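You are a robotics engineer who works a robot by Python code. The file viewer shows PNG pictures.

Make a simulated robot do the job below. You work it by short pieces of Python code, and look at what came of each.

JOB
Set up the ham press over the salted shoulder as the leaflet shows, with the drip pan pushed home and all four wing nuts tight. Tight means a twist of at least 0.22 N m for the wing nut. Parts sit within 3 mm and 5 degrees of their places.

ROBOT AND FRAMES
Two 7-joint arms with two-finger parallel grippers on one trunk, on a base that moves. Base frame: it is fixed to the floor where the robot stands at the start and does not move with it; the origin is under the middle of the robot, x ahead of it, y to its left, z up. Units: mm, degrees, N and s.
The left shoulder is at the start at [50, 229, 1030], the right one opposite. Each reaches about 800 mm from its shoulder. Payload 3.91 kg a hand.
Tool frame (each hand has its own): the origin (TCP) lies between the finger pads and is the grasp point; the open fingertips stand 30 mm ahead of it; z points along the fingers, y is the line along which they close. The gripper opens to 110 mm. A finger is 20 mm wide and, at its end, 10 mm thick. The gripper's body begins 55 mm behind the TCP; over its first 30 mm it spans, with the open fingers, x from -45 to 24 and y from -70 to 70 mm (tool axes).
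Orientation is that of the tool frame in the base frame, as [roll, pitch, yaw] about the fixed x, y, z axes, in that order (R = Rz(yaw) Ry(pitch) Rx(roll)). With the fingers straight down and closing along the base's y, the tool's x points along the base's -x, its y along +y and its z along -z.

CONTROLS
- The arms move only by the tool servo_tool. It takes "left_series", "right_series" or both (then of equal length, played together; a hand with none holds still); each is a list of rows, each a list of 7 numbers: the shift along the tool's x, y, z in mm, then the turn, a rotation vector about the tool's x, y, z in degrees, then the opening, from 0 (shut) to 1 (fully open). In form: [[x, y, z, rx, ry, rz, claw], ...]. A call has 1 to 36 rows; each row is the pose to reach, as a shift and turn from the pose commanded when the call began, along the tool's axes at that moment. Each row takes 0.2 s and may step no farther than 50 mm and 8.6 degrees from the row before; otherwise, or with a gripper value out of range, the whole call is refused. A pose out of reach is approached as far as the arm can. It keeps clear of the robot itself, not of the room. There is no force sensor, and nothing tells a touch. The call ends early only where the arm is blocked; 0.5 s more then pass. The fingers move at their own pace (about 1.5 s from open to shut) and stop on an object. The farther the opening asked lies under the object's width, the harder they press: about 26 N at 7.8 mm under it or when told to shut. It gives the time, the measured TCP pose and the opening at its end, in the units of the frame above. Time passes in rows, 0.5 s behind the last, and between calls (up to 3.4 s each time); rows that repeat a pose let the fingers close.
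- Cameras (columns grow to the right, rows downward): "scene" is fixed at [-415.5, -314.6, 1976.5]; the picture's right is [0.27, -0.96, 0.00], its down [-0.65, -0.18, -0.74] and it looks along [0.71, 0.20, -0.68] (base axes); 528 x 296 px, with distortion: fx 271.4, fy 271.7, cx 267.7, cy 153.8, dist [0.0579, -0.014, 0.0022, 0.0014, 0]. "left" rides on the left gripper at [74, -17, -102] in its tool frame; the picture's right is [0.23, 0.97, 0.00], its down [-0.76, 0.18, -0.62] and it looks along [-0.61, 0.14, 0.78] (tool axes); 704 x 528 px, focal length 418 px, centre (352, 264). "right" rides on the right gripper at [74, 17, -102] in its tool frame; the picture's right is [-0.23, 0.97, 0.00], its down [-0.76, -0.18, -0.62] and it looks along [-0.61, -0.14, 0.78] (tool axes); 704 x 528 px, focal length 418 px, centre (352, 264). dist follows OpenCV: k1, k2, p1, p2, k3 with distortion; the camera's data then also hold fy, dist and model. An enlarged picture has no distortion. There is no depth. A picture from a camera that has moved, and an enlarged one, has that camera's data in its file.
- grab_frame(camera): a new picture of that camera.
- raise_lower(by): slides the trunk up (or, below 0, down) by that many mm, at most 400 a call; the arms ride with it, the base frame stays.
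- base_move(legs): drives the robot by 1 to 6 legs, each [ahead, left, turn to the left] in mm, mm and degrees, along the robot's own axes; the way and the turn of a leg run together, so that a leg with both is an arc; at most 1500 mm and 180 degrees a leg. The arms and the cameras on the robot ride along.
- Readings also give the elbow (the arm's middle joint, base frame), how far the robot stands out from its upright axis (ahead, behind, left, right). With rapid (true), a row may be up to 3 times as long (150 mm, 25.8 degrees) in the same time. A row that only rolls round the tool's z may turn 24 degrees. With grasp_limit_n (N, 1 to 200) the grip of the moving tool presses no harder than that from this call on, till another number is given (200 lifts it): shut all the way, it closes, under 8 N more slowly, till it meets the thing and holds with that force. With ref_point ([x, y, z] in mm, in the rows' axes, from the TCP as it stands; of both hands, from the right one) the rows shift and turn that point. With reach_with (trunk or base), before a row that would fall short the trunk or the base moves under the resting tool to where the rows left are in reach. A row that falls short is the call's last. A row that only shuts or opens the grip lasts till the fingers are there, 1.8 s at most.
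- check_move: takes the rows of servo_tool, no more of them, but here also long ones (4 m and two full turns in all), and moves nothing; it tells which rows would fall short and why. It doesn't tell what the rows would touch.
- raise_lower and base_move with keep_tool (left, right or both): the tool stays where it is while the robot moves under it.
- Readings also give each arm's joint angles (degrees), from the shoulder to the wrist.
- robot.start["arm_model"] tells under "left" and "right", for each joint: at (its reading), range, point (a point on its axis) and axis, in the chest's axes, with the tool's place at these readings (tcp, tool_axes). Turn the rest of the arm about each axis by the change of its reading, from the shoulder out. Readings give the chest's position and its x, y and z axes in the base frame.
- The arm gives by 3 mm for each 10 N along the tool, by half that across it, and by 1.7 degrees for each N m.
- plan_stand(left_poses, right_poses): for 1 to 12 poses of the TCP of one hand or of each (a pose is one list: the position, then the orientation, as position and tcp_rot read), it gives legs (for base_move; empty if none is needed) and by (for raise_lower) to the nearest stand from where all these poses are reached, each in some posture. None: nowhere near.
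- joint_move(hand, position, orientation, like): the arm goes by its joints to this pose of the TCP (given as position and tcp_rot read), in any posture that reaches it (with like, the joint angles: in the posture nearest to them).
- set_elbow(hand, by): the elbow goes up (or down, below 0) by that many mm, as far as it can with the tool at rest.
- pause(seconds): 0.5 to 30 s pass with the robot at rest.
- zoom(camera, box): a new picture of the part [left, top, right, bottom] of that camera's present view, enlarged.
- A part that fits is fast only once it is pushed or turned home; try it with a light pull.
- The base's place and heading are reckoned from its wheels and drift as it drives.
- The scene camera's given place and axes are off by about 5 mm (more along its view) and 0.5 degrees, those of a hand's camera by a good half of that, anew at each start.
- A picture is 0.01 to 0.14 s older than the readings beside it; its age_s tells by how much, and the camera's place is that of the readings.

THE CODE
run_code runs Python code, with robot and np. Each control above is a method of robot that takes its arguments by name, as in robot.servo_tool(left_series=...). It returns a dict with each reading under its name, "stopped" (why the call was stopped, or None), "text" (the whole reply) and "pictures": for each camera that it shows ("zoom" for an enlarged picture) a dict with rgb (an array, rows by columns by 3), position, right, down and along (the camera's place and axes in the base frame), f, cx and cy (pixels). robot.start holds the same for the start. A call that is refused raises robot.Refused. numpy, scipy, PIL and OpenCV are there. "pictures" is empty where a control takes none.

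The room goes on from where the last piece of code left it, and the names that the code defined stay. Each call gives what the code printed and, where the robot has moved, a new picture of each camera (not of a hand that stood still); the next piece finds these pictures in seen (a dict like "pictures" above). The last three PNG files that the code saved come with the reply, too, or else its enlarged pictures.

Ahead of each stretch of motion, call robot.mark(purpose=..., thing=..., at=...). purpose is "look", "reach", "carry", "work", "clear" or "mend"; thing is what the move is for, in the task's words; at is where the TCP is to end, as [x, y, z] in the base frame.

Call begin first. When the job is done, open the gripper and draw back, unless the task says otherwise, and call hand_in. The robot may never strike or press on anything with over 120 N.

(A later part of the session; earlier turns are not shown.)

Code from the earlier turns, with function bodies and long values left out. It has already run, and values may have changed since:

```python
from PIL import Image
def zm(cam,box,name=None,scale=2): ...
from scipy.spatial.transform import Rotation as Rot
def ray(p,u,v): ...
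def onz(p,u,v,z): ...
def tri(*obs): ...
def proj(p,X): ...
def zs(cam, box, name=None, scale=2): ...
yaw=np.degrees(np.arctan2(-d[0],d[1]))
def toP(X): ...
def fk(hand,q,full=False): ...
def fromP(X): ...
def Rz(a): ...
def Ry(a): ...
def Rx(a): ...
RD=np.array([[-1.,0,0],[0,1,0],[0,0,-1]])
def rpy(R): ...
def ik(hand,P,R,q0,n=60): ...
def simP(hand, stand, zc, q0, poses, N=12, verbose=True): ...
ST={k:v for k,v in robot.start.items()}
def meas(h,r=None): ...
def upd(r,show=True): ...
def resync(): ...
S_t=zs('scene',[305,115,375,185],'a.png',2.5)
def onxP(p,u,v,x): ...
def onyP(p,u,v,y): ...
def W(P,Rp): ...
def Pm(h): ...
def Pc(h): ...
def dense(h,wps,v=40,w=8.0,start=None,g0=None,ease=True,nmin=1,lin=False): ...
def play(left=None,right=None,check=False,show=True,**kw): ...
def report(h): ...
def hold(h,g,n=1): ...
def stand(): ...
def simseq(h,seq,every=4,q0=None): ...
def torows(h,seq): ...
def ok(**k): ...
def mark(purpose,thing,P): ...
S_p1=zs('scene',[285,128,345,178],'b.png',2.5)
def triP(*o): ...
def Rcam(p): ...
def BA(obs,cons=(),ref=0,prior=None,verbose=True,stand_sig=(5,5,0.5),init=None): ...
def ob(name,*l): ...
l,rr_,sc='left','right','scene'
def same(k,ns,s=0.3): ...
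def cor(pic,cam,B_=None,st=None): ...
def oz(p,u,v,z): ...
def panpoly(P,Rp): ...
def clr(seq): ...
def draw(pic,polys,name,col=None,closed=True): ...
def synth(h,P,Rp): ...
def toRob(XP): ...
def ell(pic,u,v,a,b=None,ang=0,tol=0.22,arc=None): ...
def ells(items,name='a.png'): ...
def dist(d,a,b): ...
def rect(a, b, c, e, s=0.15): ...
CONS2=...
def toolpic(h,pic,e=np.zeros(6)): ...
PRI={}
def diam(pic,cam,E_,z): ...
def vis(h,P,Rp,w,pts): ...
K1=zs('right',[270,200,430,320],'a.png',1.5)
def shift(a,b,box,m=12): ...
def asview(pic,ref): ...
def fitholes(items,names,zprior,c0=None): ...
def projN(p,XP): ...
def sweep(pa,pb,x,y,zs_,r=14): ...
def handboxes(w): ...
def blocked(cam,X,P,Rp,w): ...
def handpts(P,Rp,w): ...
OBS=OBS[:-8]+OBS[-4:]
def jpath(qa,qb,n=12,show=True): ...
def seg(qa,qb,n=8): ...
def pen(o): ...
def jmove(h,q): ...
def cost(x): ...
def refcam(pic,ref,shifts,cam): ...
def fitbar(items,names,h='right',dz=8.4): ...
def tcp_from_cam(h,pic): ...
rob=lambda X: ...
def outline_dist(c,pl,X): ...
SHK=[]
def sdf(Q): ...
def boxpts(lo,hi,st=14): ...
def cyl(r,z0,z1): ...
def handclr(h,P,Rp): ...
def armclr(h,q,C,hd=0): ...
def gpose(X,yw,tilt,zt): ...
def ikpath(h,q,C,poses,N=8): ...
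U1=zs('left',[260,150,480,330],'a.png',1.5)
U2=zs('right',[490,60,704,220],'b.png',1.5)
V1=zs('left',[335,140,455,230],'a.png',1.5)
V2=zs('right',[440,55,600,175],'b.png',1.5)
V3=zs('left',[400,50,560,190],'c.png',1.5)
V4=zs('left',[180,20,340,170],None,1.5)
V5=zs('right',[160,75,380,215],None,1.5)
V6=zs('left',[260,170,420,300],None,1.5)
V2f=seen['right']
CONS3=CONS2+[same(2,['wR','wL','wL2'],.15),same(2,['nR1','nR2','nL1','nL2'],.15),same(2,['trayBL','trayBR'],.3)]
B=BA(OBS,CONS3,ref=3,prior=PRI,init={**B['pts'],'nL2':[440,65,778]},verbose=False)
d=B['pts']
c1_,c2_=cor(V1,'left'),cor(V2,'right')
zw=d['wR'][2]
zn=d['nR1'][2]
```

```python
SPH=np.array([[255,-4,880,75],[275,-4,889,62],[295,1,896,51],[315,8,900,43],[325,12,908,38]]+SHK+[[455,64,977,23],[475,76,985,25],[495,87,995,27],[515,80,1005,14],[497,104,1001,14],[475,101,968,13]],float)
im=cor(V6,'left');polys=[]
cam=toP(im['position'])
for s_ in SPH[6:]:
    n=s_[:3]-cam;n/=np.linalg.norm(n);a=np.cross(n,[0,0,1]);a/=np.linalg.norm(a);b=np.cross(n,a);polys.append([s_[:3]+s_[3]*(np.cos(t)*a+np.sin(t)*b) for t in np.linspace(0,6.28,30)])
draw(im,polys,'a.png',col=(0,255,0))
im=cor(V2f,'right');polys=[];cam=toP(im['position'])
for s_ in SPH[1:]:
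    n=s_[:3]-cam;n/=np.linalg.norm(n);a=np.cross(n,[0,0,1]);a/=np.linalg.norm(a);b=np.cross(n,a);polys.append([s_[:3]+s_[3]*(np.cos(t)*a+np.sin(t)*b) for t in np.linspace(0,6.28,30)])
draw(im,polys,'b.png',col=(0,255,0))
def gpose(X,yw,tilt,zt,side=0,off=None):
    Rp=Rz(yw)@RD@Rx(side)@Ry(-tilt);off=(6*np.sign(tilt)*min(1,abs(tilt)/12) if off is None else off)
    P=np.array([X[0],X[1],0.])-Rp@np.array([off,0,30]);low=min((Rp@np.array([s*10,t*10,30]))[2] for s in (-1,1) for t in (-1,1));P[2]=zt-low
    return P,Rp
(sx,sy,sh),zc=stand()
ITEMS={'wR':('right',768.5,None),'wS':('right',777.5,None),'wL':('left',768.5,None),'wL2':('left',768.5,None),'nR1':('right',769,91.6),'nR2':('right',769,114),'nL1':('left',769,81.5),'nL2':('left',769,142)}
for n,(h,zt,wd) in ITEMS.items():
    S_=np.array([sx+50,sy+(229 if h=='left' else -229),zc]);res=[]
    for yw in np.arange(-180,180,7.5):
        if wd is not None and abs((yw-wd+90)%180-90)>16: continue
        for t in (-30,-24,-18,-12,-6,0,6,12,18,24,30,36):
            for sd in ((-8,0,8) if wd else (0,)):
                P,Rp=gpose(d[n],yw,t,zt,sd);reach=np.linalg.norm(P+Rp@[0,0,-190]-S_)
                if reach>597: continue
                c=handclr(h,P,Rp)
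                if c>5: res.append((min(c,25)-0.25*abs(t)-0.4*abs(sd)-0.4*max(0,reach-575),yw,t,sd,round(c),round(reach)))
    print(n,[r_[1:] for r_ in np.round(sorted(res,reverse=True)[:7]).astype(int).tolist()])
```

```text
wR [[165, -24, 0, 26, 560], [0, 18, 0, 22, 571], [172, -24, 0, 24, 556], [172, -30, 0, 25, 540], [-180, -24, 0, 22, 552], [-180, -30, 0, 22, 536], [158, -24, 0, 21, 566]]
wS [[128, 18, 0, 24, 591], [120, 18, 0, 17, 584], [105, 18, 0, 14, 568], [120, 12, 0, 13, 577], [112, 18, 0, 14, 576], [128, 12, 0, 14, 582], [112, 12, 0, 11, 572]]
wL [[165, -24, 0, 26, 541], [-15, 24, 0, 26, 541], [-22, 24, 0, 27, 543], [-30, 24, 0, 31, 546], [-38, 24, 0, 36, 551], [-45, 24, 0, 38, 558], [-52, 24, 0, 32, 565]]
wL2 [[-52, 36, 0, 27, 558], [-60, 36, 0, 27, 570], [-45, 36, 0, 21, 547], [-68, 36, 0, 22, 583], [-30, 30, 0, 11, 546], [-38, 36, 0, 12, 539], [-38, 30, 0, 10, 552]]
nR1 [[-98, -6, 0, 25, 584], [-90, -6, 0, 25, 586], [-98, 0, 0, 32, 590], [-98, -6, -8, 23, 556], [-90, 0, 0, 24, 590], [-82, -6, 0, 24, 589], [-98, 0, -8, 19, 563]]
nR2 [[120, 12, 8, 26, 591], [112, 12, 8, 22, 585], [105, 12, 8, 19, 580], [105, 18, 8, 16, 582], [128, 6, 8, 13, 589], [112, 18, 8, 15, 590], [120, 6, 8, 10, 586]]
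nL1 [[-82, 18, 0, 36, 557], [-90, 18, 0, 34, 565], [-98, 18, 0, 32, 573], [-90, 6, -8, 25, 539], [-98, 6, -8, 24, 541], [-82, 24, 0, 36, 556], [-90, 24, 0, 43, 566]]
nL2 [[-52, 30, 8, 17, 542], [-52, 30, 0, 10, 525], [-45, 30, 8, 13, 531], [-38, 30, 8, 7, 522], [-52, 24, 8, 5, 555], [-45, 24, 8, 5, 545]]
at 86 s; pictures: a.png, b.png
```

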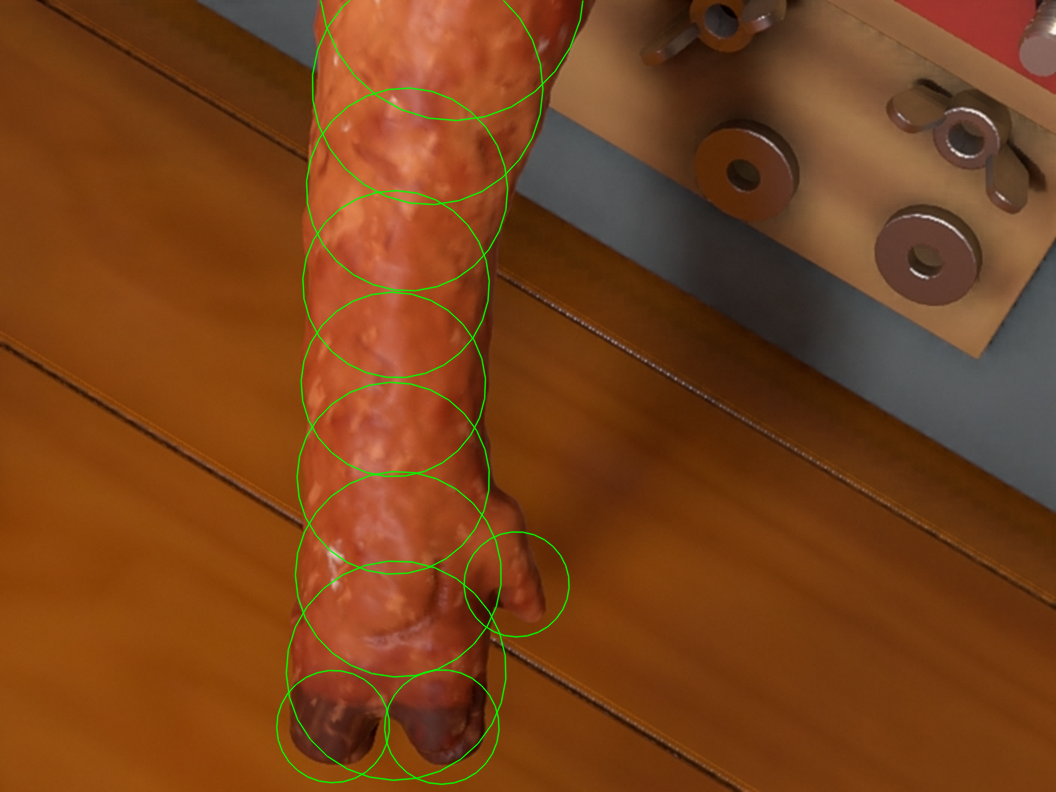

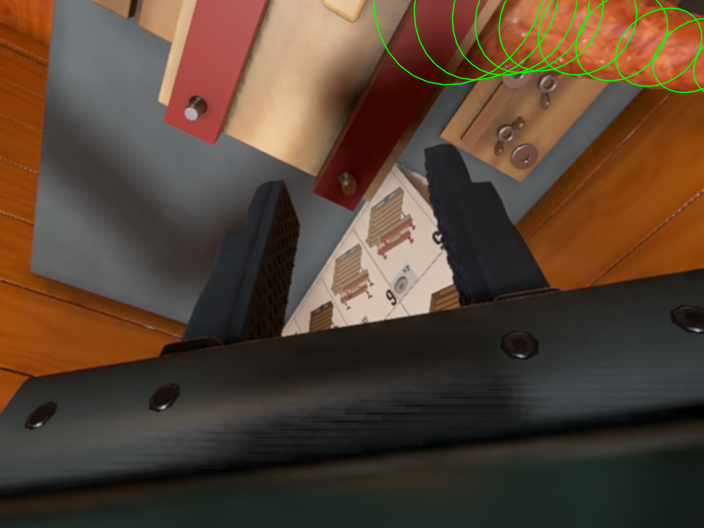

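```python
def evalpath(h,seq,q0=None,every=3,quiet=False):
    (sx,sy,sh),zc=stand();C=np.array([sx,sy,zc]);Rc=Rz(sh);q=np.array(ST[h+'_joint angles'] if q0 is None else q0,float);out=[]
    for i,(p,R,g) in enumerate(seq):
        P,Rp=toP(p),Rz(-yaw)@R
        q,e,ea,el=ik(h,Rc.T@(P-C),Rc.T@Rp,q);out.append((handclr(h,P,Rp),armclr(h,q,C,sh),e,ea,*(Rc@el+C)))
        if not quiet and (i%every==every-1 or i==len(seq)-1): print(i,P.round(0),q.round(0),'err %.0f/%.0f'%(e,ea),'elb',(Rc@el+C).round(0),'hand %.0f arm %.0f'%out[-1][:2])
    o=np.array(out);print(h,len(seq),'rows; min hand %.0f arm %.0f maxerr %.1f/%.1f elbow |y| %.0f'%(o[:,0].min(),o[:,1].min(),o[:,2].max(),o[:,3].max(),np.abs(o[:,5]).max()));return q
def lean(yw,t,sd=0): return Rz(yw)@RD@Rx(sd)@Ry(-t)
def back(P,Rp,dist): return P-Rp[:,2]*dist
PR_,RR_=gpose(d['wR'],170,-24,768.5);PL_,RL_=gpose(d['wL'],165,-24,768.5)
hR=PR_+[-10,0,42];hL=PL_+[-10,2,42]
sR=dense('right',[([330,-90,1110],lean(-110,-4),0.42),([415,-95,1000],lean(-170,-14),0.42),([455,-96,890],lean(-188,-22),0.42),(hR,RR_,0.42)],v=30,w=7.5)
sL=dense('left',[([240,190,1170],lean(60,-3),0.75),([370,190,1040],lean(125,-14),0.5),([435,165,910],lean(160,-23),0.42),(hL,RL_,0.42)],v=32,w=7.5)
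evalpath('right',sR+dense('right',[(PR_,RR_,.4)],v=15,start=sR[-1][:2]));evalpath('left',sL+dense('left',[(PL_,RL_,.4)],v=15,start=sL[-1][:2]));ok(left=sL,right=sR)
```

```text
2 [ 256.  -77. 1150.] [118.  28. -89.  94. -63. 101. -46.] err 0/0 elb [ 135. -346. 1267.] hand 218 arm 220
5 [ 294.  -85. 1133.] [117.  28. -93.  88. -65.  98. -31.] err 0/0 elb [ 139. -344. 1261.] hand 198 arm 217
8 [ 329.  -90. 1111.] [115.  27. -97.  83. -67.  94. -14.] err 0/0 elb [ 145. -339. 1254.] hand 160 arm 187
11 [ 361.  -92. 1082.] [ 114.   26. -101.   81.  -71.   86.    4.] err 0/0 elb [ 149. -338. 1245.] hand 114 arm 169
14 [ 391.  -94. 1041.] [ 111.   25. -105.   80.  -76.   78.   25.] err 0/0 elb [ 157. -332. 1232.] hand 80 arm 154
17 [423. -95. 984.] [ 107.   22. -110.   77.  -83.   70.   47.] err 0/0 elb [ 169. -318. 1210.] hand 49 arm 139
20 [452. -96. 901.] [  99.   17. -117.   71.  -94.   60.   64.] err 0/0 elb [ 184. -292. 1172.] hand 22 arm 89
23 [466. -94. 842.] [  93.   13. -120.   65.  -99.   54.   71.] err 0/0 elb [ 191. -271. 1137.] hand 24 arm 46
26 [472. -94. 815.] [  89.   11. -120.   60. -100.   52.   69.] err 0/0 elb [ 192. -261. 1117.] hand 24 arm 28
28 [476. -94. 800.] [  87.   10. -120.   56. -100.   51.   68.] err 0/0 elb [ 192. -254. 1106.] hand 24 arm 19
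right 29 rows; min hand 22 arm 19 maxerr 0.0/0.0 elbow |y| 346
2 [ 140.  162. 1253.] [128.  48. -72. 112. -51. 103. -78.] err 0/0 elb [  52.  459. 1275.] hand 305 arm 58
5 [ 197.  183. 1207.] [125.  47. -81. 106. -57. 105. -68.] err 0/0 elb [  68.  452. 1264.] hand 275 arm 65
8 [ 248.  190. 1163.] [120.  43. -90.  98. -61. 105. -57.] err 0/0 elb [  91.  436. 1256.] hand 233 arm 81
11 [ 293.  190. 1123.] [116.  43. -94.  94. -66.  96. -42.] err 0/0 elb [ 100.  435. 1240.] hand 196 arm 82
14 [ 335.  190. 1083.] [113.  42. -98.  91. -70.  87. -25.] err 0/0 elb [ 109.  432. 1225.] hand 153 arm 85
17 [ 375.  190. 1032.] [ 108.   41. -101.   87.  -75.   76.   -7.] err 0/0 elb [ 121.  427. 1205.] hand 104 arm 90
20 [415. 175. 955.] [ 101.   37. -107.   85.  -87.   62.   17.] err 0/0 elb [ 140.  409. 1178.] hand 71 arm 108
23 [450. 156. 872.] [  93.   28. -111.   76.  -97.   51.   36.] err 0/0 elb [ 165.  370. 1140.] hand 21 arm 76
26 [461. 149. 837.] [  89.   24. -112.   70.  -99.   48.   38.] err 0/0 elb [ 173.  350. 1119.] hand 20 arm 55
29 [469. 147. 804.] [  84.   21. -112.   64.  -99.   45.   36.] err 0/0 elb [ 177.  336. 1098.] hand 26 arm 40
30 [470. 147. 800.] [  84.   21. -112.   63.  -99.   45.   35.] err 0/0 elb [ 177.  334. 1095.] hand 26 arm 39
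left 31 rows; min hand 19 arm 39 maxerr 0.0/0.0 elbow |y| 459
26 rows: every row is in reach
at 86 s; pictures: scene
```

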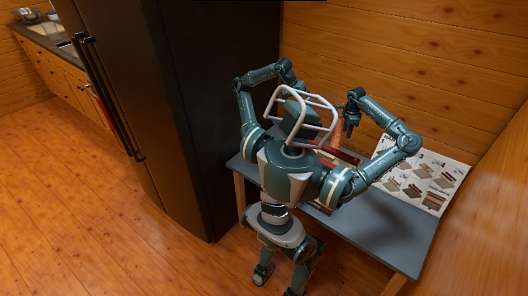

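```python
mark('reach','washer',PR_)
r=play(left=sL,right=sR)
def zat(h,X,half,name=None,scale=1.2):
    pic=robot.grab_frame(camera=h)['pictures'][h] if False else None
    c=cor(synth(h,*Pm(h)),h);u,v=proj(c,fromP(X));u=np.clip(u,half,704-half);v=np.clip(v,half*.75,528-half*.75)
    return zs(h,[int(u-half),int(v-half*.75),int(u+half),int(v+half*.75)],name,scale)
WR=zat('right',d['wR'],80,'a.png');WL=zat('left',d['wL'],80,'b.png')
```

```text
left P [459.2 148.5 840. ] rpyP [  0.2  23.9 165.1] grip 46.3 q [  87.   25. -110.   70. -100.   49.   38.] elbP [ 169.  349. 1121.] cmd-meas [0.9 0.6 2. ] [ 0.1 -0.1  0. ] chest z 1143.1
right P [466.3 -91.8 840.6] rpyP [ -0.3  24.  170. ] grip 46.5 q [  90.   13. -118.   64. -101.   54.   70.] elbP [ 190. -269. 1134.] cmd-meas [-0.7 -2.6  1.4] [-0.3  0.1 -0.1] chest z 1143.1
at 92 s; pictures: scene, right, left, a.png, b.png
```

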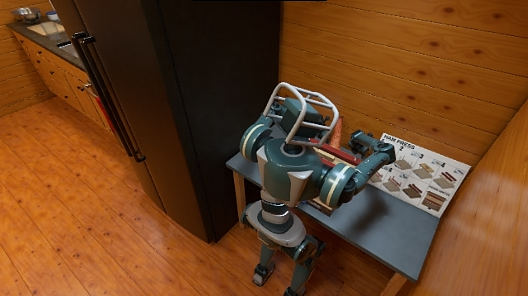

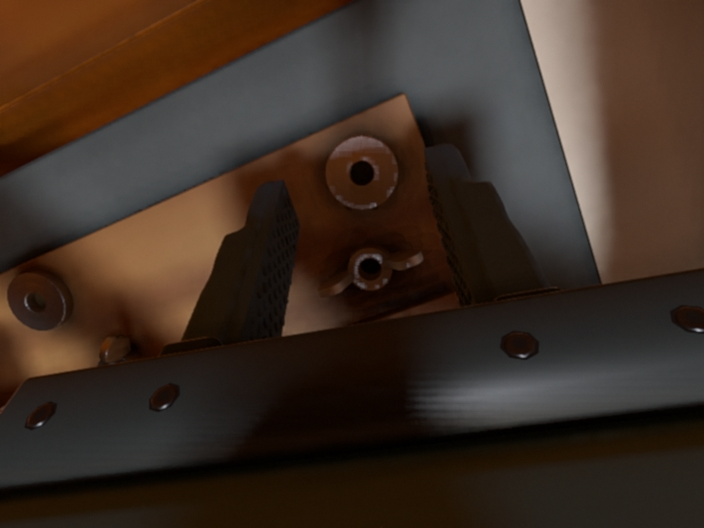

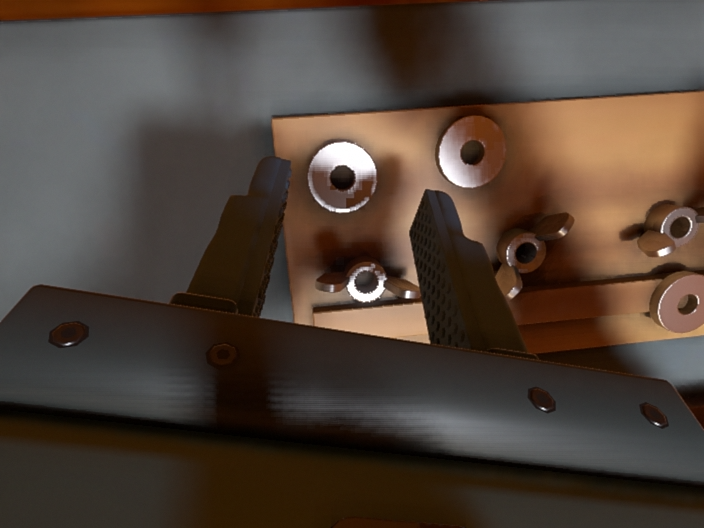

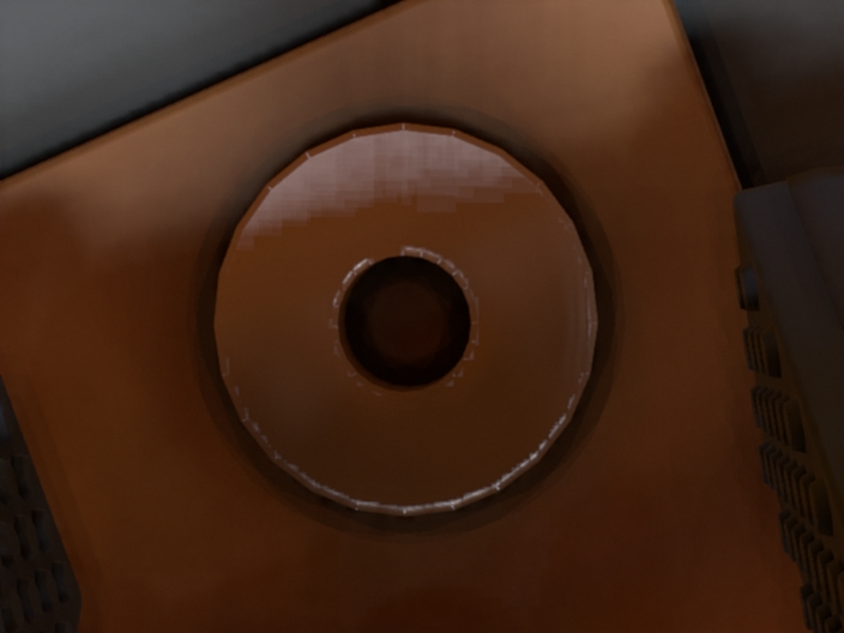

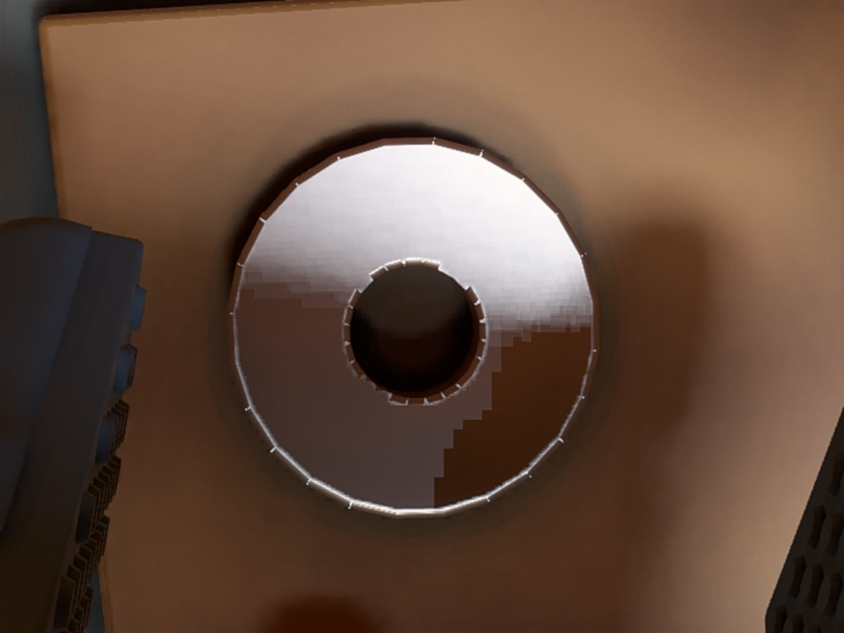

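```python
X1=zs('left',[420,100,600,310],'a.png',1.5);X2=zs('left',[590,190,704,340],'b.png',1.5);X3=zs('left',[300,235,440,340],'c.png',1.2);X4=zs('right',[300,215,440,320],None,1.2)
E=ells([(WR,405,321,191,194,0,.05),(WL,414,328,184,189,0,.05),(WR,405,321,66,66,0,.08)],'d.png')
print(diam(WR,'right',ell(WR,405,321,191,194,0,.05),d['wR'][2]),d['wR'],diam(WL,'left',ell(WL,414,328,184,189,0,.05),d['wL'][2]),d['wL'],diam(WR,'right',ell(WR,405,321,66,66,0,.08),d['wR'][2]))
def est(h,pic):
    Pa,Ra=Pm(h);Pb,Rb_=tcp_from_cam(h,pic);return (Pa+Pb)/2,Rot.from_matrix([Ra,Rb_]).mean().as_matrix()
print(est('left',WL)[0],Pc('left')[0],est('right',WR)[0],Pc('right')[0])
Image.fromarray(X1['rgb']).save('a.png');Image.fromarray(X2['rgb']).save('b.png');Image.fromarray(np.hstack([X3['rgb'],X4['rgb']])).save('c.png')
```

```text
[405.7 318.4 372.3 385.5] 70
[412.8 327.1 359.7 365.5] 67
[404.2 323.6 132.4 135.4] 76
(array([482.7, -96.1]), np.float64(31.0795122348158)) [482.2 -95.6 774.1] (array([475. , 145.2]), np.float64(30.597525223826676)) [476.6 145.3 774.1] (array([482.6, -96. ]), np.float64(10.982233827494394))
[458.8 147.9 840.2] [460.1 149.  842. ] [466.3 -93.  840.7] [465.6 -94.4 842. ]
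at 92 s; pictures: a.png, b.png, c.png
```

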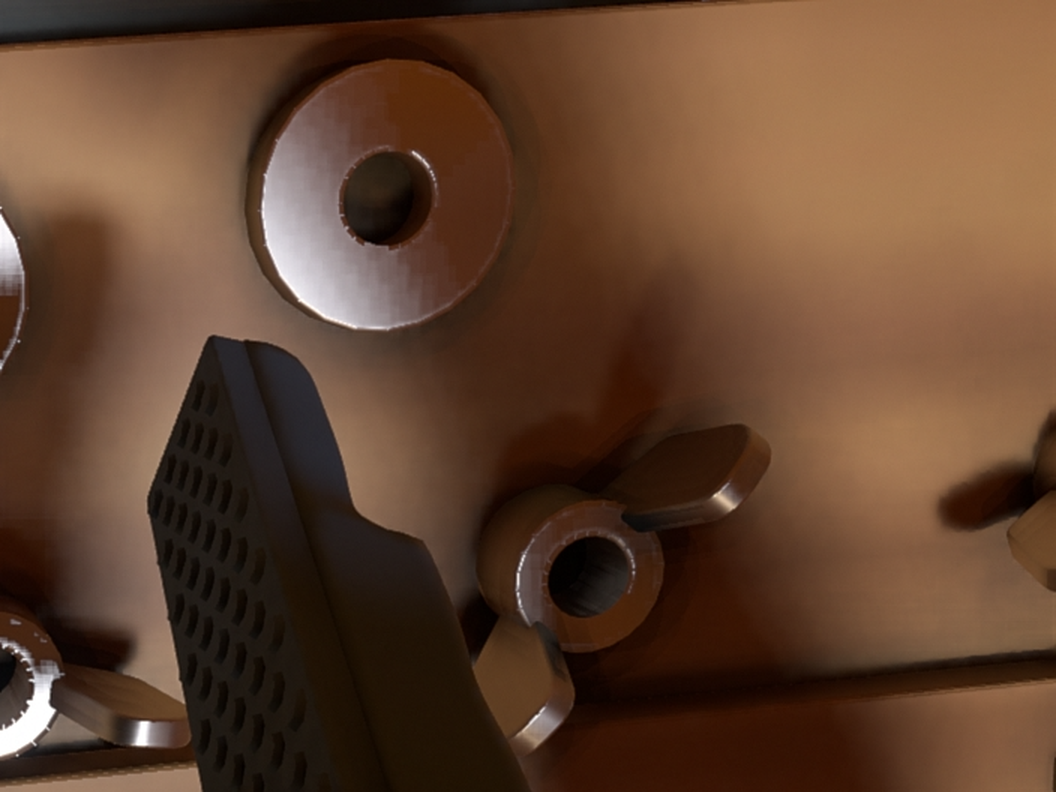

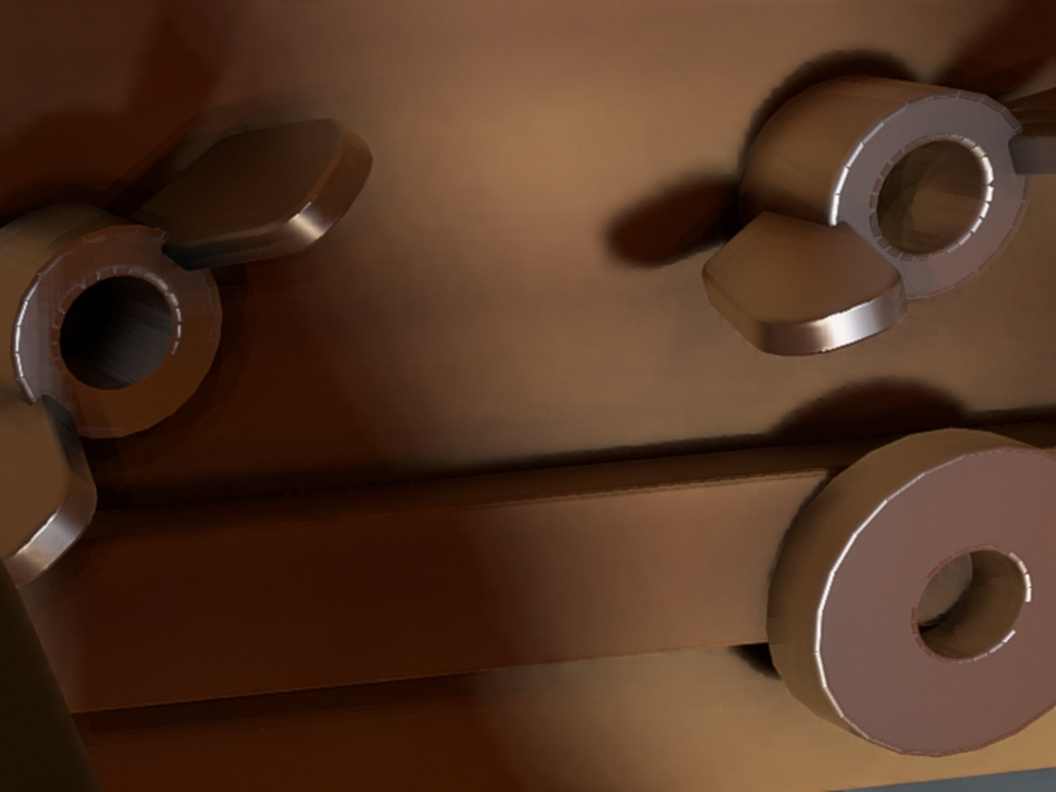

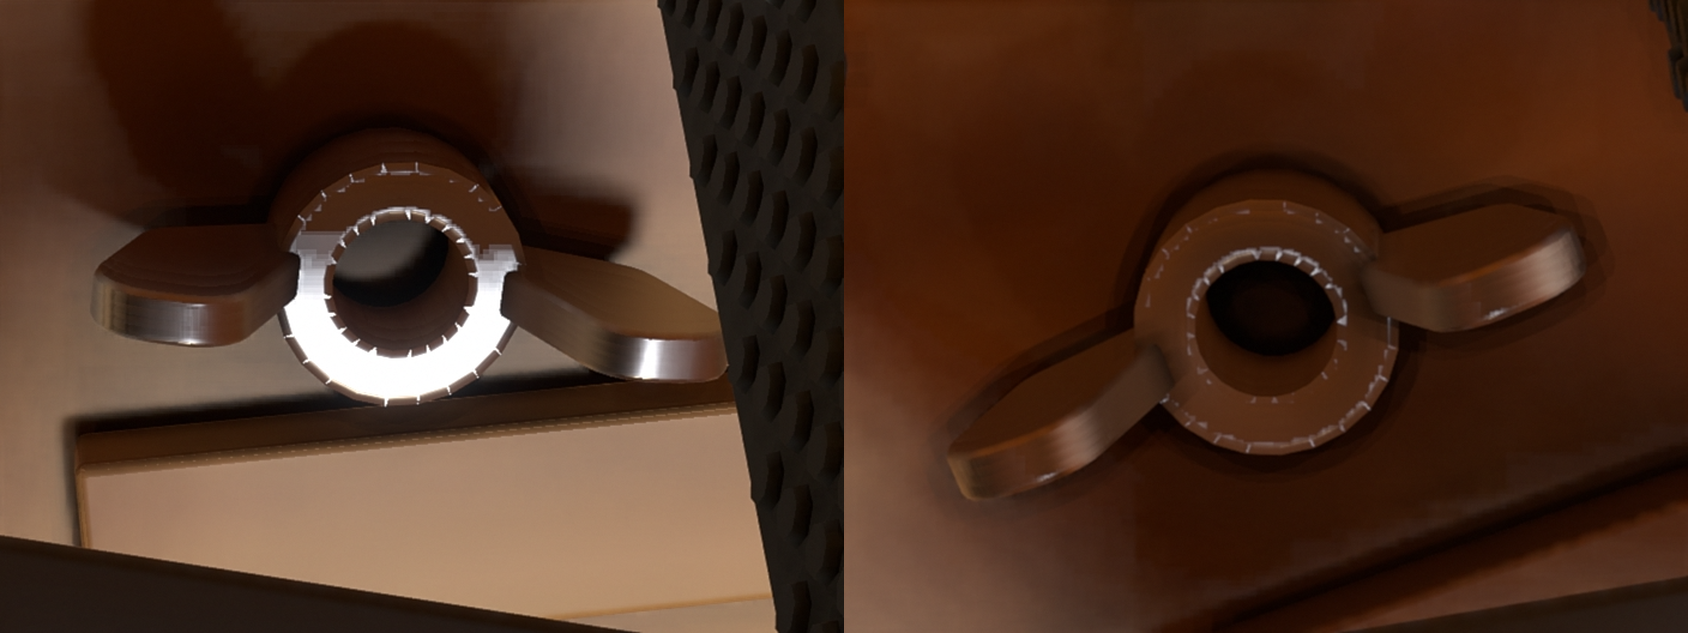

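```python
ob('wR',(WR,rr_,3,405.3,320.5,2));ob('wL',(WL,l,3,414.5,329.5,2));ob('wL2',(X1,l,3,388,197,2));ob('nL2',(X1,l,3,590,575,2),(X2,l,3,119,331,3))
ob('nR2',(X2,l,3,932,195,3));ob('wS',(X2,l,3,972,603,3));ob('nL1',(X3,l,3,402,283,2));ob('nR1',(X4,rr_,3,422,325,2));ob('trayBL',(WL,l,3,42,18,4))
B=BA(OBS,CONS3,ref=3,prior=PRI,init=B['pts'],verbose=False);d=B['pts']
for k in ('rL1','rR2','wR','wS','wL','wL2','nR1','nR2','nL1','nL2','trayBL'): print(k,d[k])
ROD={k:d['r'+k].copy() for k in ('L1','L2','R1','R2')}
def fitted_tcp(h,pic):
    k=(h,)+tuple(np.round(pic['position'],1))+tuple(np.round(pic['along'],4));e=B['V'][k];R=Rcam(pic);q=dict(pic)
    q['position']=pic['position']+R@e[:3];q['right'],q['down'],q['along']=(R@Rot.from_rotvec(np.radians(e[3:])).as_matrix()).T
    return tcp_from_cam(h,q)
OFF={}
for h,pic in (('left',WL),('right',WR)):
    Pf=fitted_tcp(h,pic)[0];OFF[h]=Pc(h)[0]-(0.65*Pf+0.35*Pm(h)[0]);print(h,Pf,Pm(h)[0],OFF[h])
c=cor(X2,'left');print('strip',oz(c,800,478,777),oz(c,200,525,777),oz(c,700,647,777),oz(c,100,710,777),oz(cor(X3,'left'),85,470,777))
zt=d['trayBL'][2]+1.3
PR_,RR_=gpose(d['wR'],170,-24,zt);PL_,RL_=gpose(d['wL'],165,-24,zt)
sR=dense('right',[(PR_+OFF['right']+[-1,0,12],RR_,0.37),(PR_+OFF['right'],RR_,0.37)],v=12);sL=dense('left',[(PL_+OFF['left']+[-1,0,12],RL_,0.37),(PL_+OFF['left'],RL_,0.37)],v=12)
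mark('reach','washer',PR_)
r=play(left=sL,right=sR);print(PL_,PR_)
WR1=zat('right',d['wR'],90,'a.png');WL1=zat('left',d['wL'],90,'b.png')
```

```text
rL1 [141.2 143.3 984.7]
rR2 [ 259.3 -139.7  984.7]
wR [482.  -95.9 773.8]
wS [402.7 -26.5 781.8]
wL [476.2 145.2 773.8]
wL2 [483.8  85.  773.8]
nR1 [441.  -84.1 778.7]
nR2 [442.6 -18.3 778.7]
nL1 [427.5 137.3 778.7]
nL2 [435.7  59.5 778.7]
trayBL [503.3 174.7 766.6]
left [459.2 147.4 840.4] [459.2 148.5 840. ] [0.9 1.2 1.7]
right [465.5 -94.  841. ] [466.3 -91.8 840.6] [-0.2 -1.2  1.1]
strip [415.1 -10.9 777. ] [415.6  49.4 777. ] [398.3  -3.  777. ] [397.4  58.1 777. ] [413.5 163.1 777. ]
left P [469.9 147.  798.4] rpyP [  0.2  23.9 165.1] grip 41.1 q [  82.   21. -110.   61. -100.   45.   34.] elbP [ 177.  333. 1093.] cmd-meas [0.8 1.2 2.6] [ 0.1 -0.1  0. ] chest z 1143.1
right P [476.1 -95.7 799.8] rpyP [ -0.1  23.8 170.1] grip 41.2 q [  84.   10. -118.   55. -102.   51.   67.] elbP [ 190. -256. 1102.] cmd-meas [-1.  -0.3  0.6] [-0.1 -0.2 -0.1] chest z 1143.1
[469.7 147.  799.4] [475.4 -94.8 799.4]
at 94 s; pictures: scene, right, left, a.png, b.png
```

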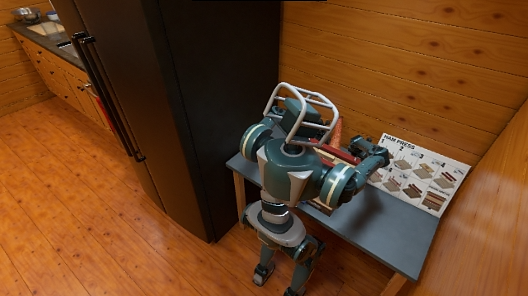

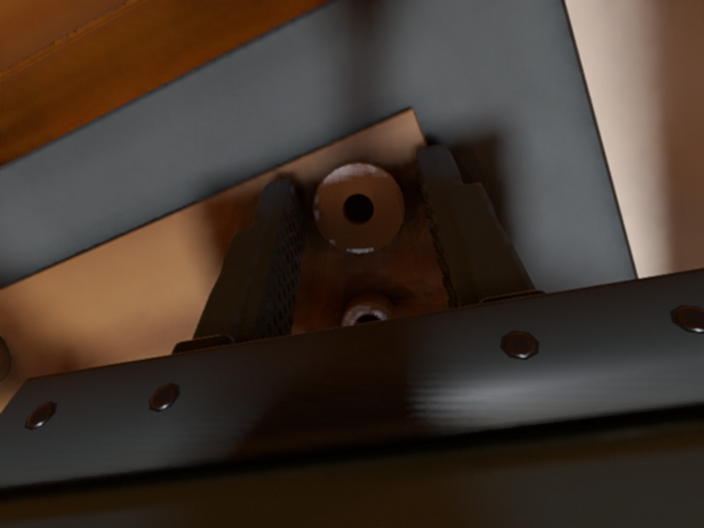

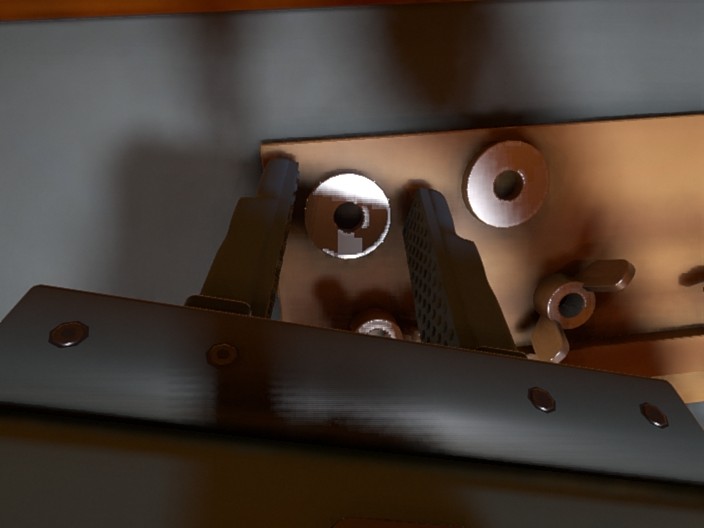

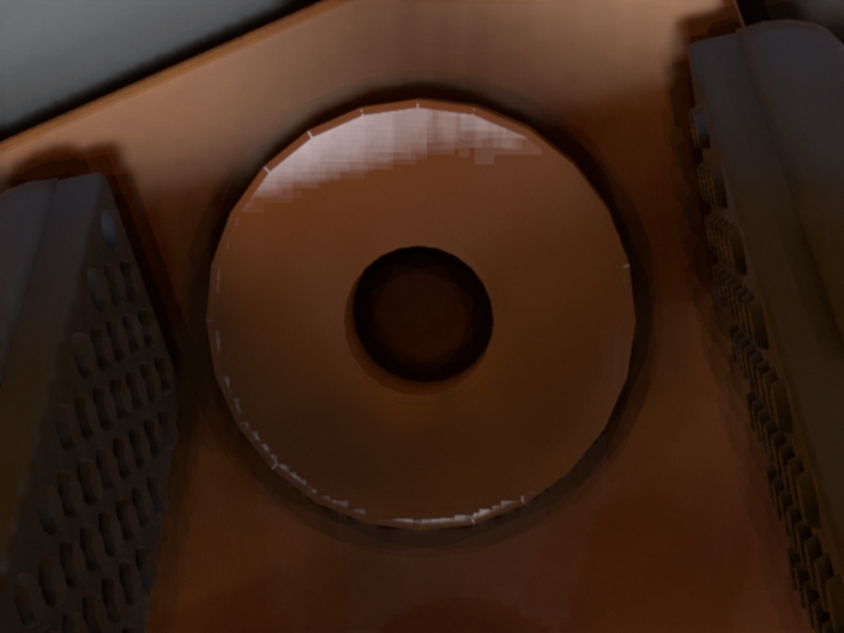

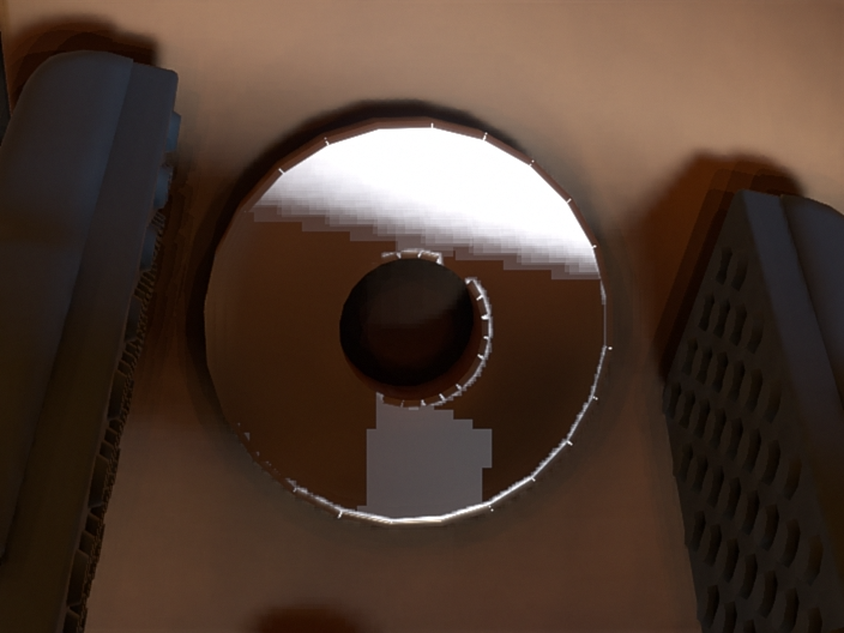

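```python
r=play(left=hold('left',0.0),right=hold('right',0.0))
gW={'left':Pm('left'),'right':Pm('right')}
WR2=zs('right',[268,140,448,275],'a.png',1.2);WL2=zs('left',[258,148,438,283],'b.png',1.2)
```

```text
left P [469.9 146.9 798.4] rpyP [  0.2  23.9 165.1] grip 30.3 q [  82.   21. -110.   61. -100.   45.   34.] elbP [ 177.  333. 1093.] cmd-meas [0.7 1.3 2.6] [ 0.1 -0.1  0. ] chest z 1143.1
right P [476.2 -95.6 799.9] rpyP [ -0.1  23.8 170.1] grip 28.6 q [  84.   10. -118.   55. -102.   51.   67.] elbP [ 190. -256. 1102.] cmd-meas [-1.1 -0.4  0.5] [-0.1 -0.2 -0.1] chest z 1143.1
at 95 s; pictures: scene, right, left, a.png, b.png
```

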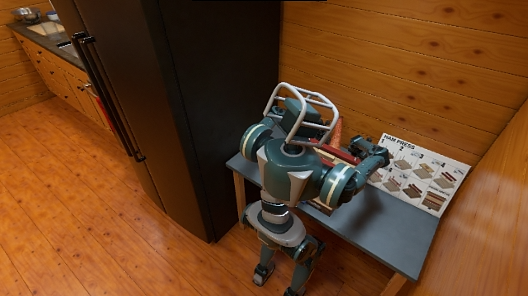

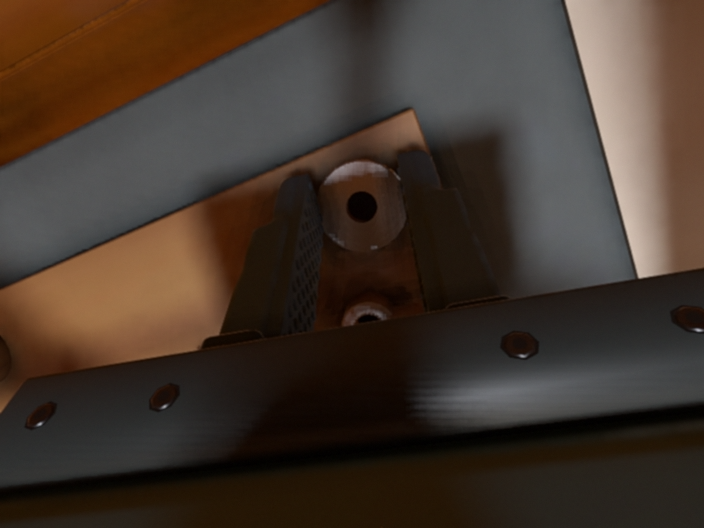

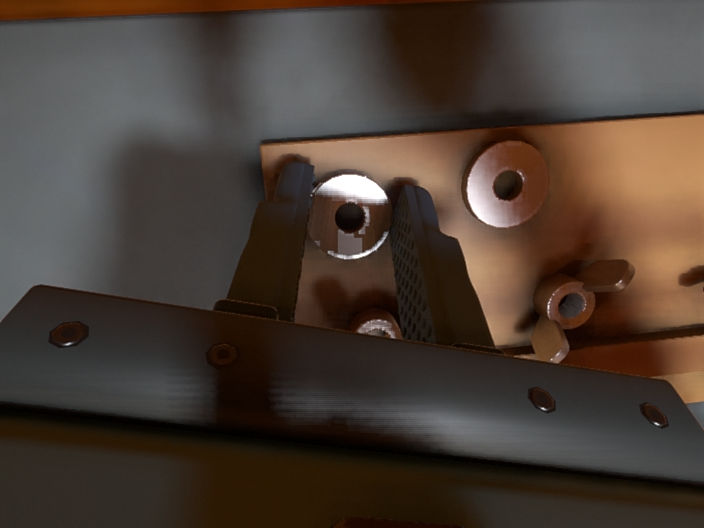

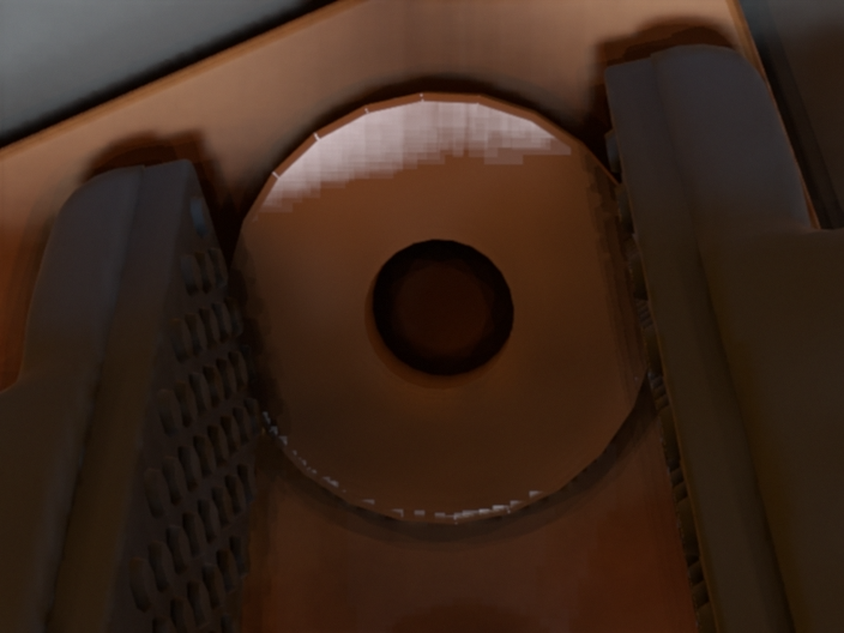

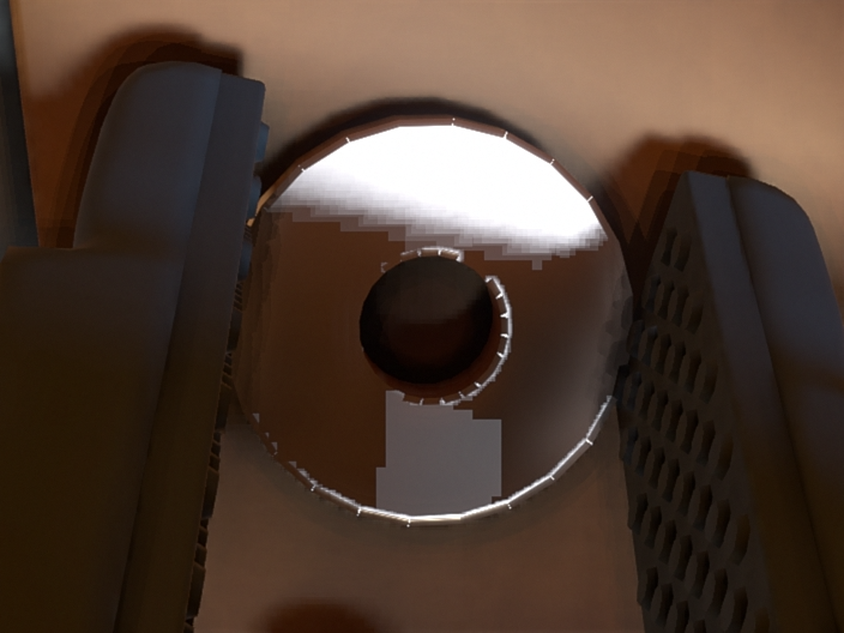

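```python
def tool_cam(h,pic): return toolpic(h,pic,B['C'][h])
def inhand_plane(h,pic,u,v,z):
    X=oz(cor(pic,h),u,v,z);P,Rp=tcp_from_cam(h,pic);return Rp.T@(X-P)
IH={'left':inhand_plane('left',WL2,435,326.5,d['wL'][2]),'right':inhand_plane('right',WR2,440,313,d['wR'][2])}
UP={h:gW[h][1].T@np.array([0,0,1.]) for h in gW};print(IH,UP)
def over(h,X,Rp): return np.array(X,float)-Rp@IH[h]
tR=over('right',[*ROD['R2'][:2],996],RR_);tL=over('left',[*ROD['L2'][:2],996],RL_)
P0=Pc('right')[0];sR=dense('right',[(P0+[-1,0,14],RR_,0)],v=8,ease=False)
sR+=dense('right',[([452,-96,885],RR_,0),([410,-100,985],RR_,0),([340,-120,1040],RR_,0),(tR+[18,3,16],RR_,0),(tR+OFF['right'],RR_,0)],v=28,start=sR[-1][:2])
P0=Pc('left')[0];sL=dense('left',[(P0+[-1,0,14],RL_,0)],v=8,ease=False)
sL+=dense('left',[([440,163,885],RL_,0),([395,175,985],RL_,0),([330,165,1040],RL_,0),(tL+[18,5,16],RL_,0),(tL+OFF['left'],RL_,0)],v=28,start=sL[-1][:2])
evalpath('right',sR);evalpath('left',sL)
if ok(left=sL,right=sR):
    mark('carry','washer',tR)
    r=play(left=sL,right=sR)
    WR3=zs('right',[268,140,448,275],'a.png',1.2);WL3=zs('left',[258,148,438,283],'b.png',1.2)
```

```text
{'left': array([-5.,  0., 25.]), 'right': array([-4.6,  0.2, 26.2])} {'left': array([ 0.4,  0. , -0.9]), 'right': array([ 0.4, -0. , -0.9])}
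2 [470. -96. 828.] [  88.   12. -118.   60. -101.   54.   69.] err 0/0 elb [ 190. -266. 1125.] hand 23 arm 36
5 [446. -96. 903.] [  98.   18. -116.   75. -100.   60.   73.] err 0/0 elb [ 183. -296. 1177.] hand 25 arm 85
8 [ 414. -100.  980.] [ 108.   23. -114.   86.  -96.   67.   75.] err 0/0 elb [ 165. -322. 1224.] hand 71 arm 139
11 [ 356. -115. 1036.] [ 117.   31. -112.  101.  -93.   74.   80.] err 0/0 elb [ 135. -361. 1260.] hand 85 arm 181
14 [ 276. -134. 1038.] [ 122.   39. -112.  120.  -94.   76.   90.] err 0/0 elb [ 103. -400. 1269.] hand 94 arm 185
16 [ 253. -140. 1023.] [ 121.   41. -113.  126.  -96.   76.   94.] err 0/0 elb [  98. -408. 1265.] hand 77 arm 167
right 17 rows; min hand 23 arm 24 maxerr 0.0/0.0 elbow |y| 408
2 [465. 151. 827.] [  85.   24. -110.   67. -100.   48.   36.] err 0/0 elb [ 172.  347. 1112.] hand 24 arm 52
5 [435. 165. 897.] [  94.   32. -110.   82. -100.   54.   41.] err 0/0 elb [ 155.  388. 1155.] hand 31 arm 87
8 [404. 175. 971.] [ 103.   38. -107.   93.  -97.   62.   43.] err 0/0 elb [ 133.  417. 1193.] hand 68 arm 100
11 [ 352.  169. 1032.] [ 111.   43. -105.  105.  -93.   69.   48.] err 0/0 elb [ 108.  437. 1223.] hand 81 arm 80
14 [ 275.  152. 1037.] [ 115.   47. -104.  122.  -95.   72.   62.] err 0/0 elb [  91.  451. 1233.] hand 93 arm 66
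16 [ 253.  147. 1023.] [ 114.   47. -105.  127.  -98.   72.   67.] err 0/0 elb [  91.  453. 1230.] hand 78 arm 64
left 17 rows; min hand 24 arm 43 maxerr 0.0/0.0 elbow |y| 453
17 rows: every row is in reach
left P [ 251.8  145.5 1023. ] rpyP [  0.2  23.9 165.1] grip 30.3 q [ 114.   47. -104.  127.  -98.   72.   67.] elbP [  95.  450. 1228.] cmd-meas [ 0.9  1.5 -0.4] [ 0.1 -0.1  0. ] chest z 1143.1
right P [ 254.4 -138.9 1022. ] rpyP [ -0.2  23.8 170. ] grip 28.6 q [ 121.   41. -113.  126.  -96.   76.   94.] elbP [ 101. -410. 1263.] cmd-meas [-1.8 -0.7  0.9] [-0.2 -0.2 -0.1] chest z 1143.1
at 98 s; pictures: scene, right, left, a.png, b.png
```

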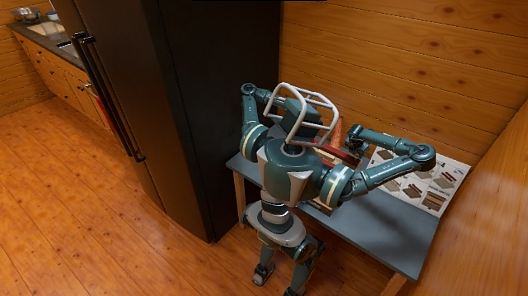

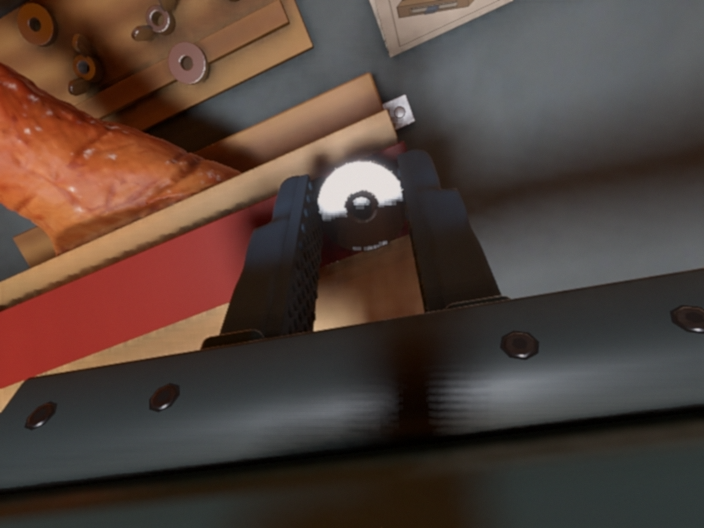

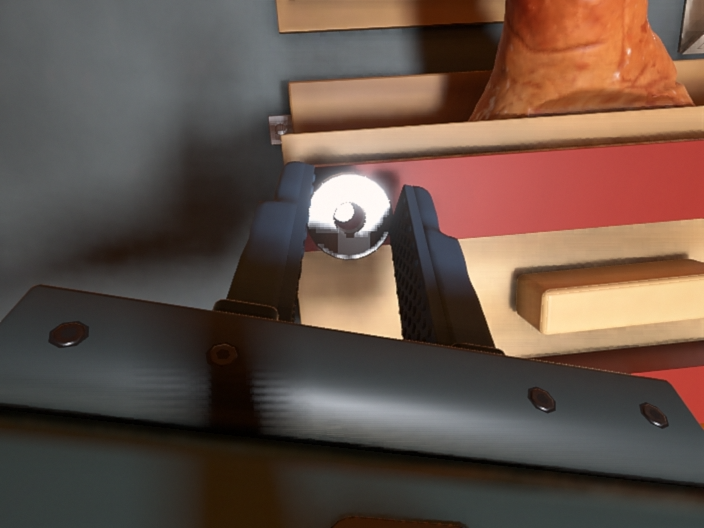

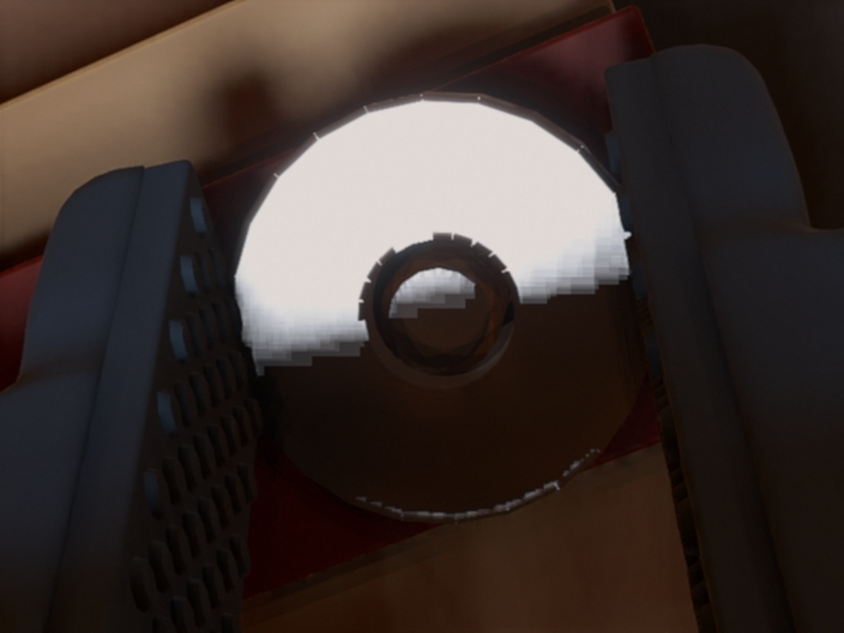

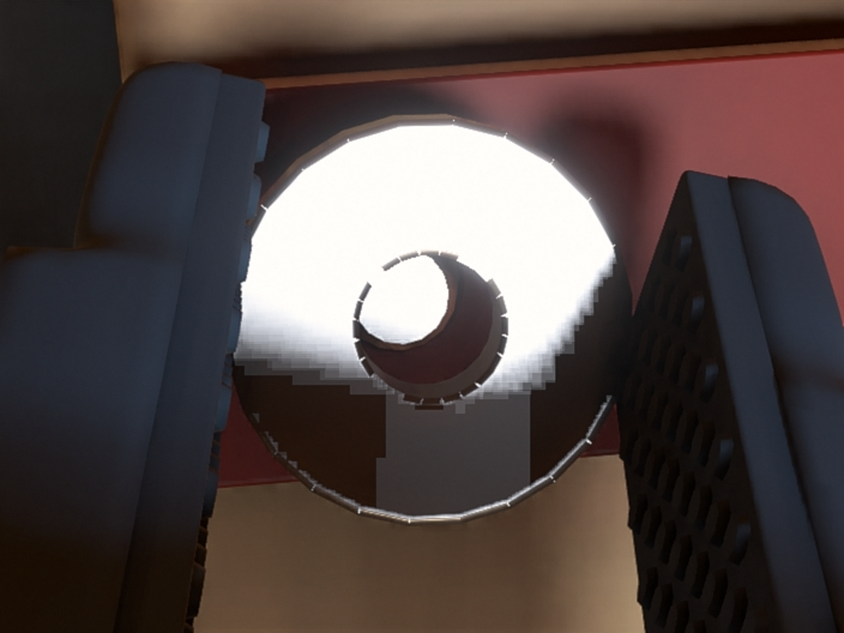

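```python
def offs(h,pic,hole,rod,zrod):
    P,Rp=tcp_from_cam(h,pic);c=cor(pic,h);zw=(P+Rp@IH[h])[2];a=oz(c,*hole,zw);b=oz(c,*rod,zrod);print(h,'hole',a,'rod',b,'need',(b-a)[:2].round(2).tolist());return b-a
oR=offs('right',WR3,(440,313),(434,314),984.7);oL=offs('left',WL3,(431.5,328),(402,296),984.7)
seqs={}
for h,o in (('right',oR),('left',oL)):
    P0,R0c=Pc(h);P1=P0+[o[0],o[1],-1.5];s=dense(h,[(P1,R0c,0)],v=4,ease=False);s+=dense(h,[(P1+[0,0,-7.5],R0c,0)],v=2.6,ease=False,start=s[-1][:2]);seqs[h]=s
mark('carry','washer',tR-[0,0,20.5])
r=play(**seqs)
WR4=zs('right',[268,140,448,275],'a.png',1.2);WL4=zs('left',[258,148,438,283],'b.png',1.2)
```

```text
right hole [ 261.2 -139.6  996.1] rod [ 260.3 -137.8  984.7] need [-0.95, 1.8]
left hole [256.3 143.  997.4] rod [257.1 144.2 984.7] need [0.74, 1.29]
left P [ 252.2  147.8 1012.4] rpyP [  0.2  23.9 165.1] grip 30.3 q [ 112.   47. -105.  127.  -99.   72.   67.] elbP [  93.  456. 1221.] cmd-meas [1.2 0.4 1.2] [ 0.1 -0.1  0. ] chest z 1143.1
right P [ 252.3 -137.7 1013.6] rpyP [ -0.2  23.8 170.1] grip 28.6 q [ 120.   40. -114.  127.  -98.   75.   96.] elbP [ 104. -406. 1261.] cmd-meas [-0.6 -0.1  0.3] [-0.2 -0.2 -0.2] chest z 1143.1
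at 100 s; pictures: scene, right, left, a.png, b.png
```

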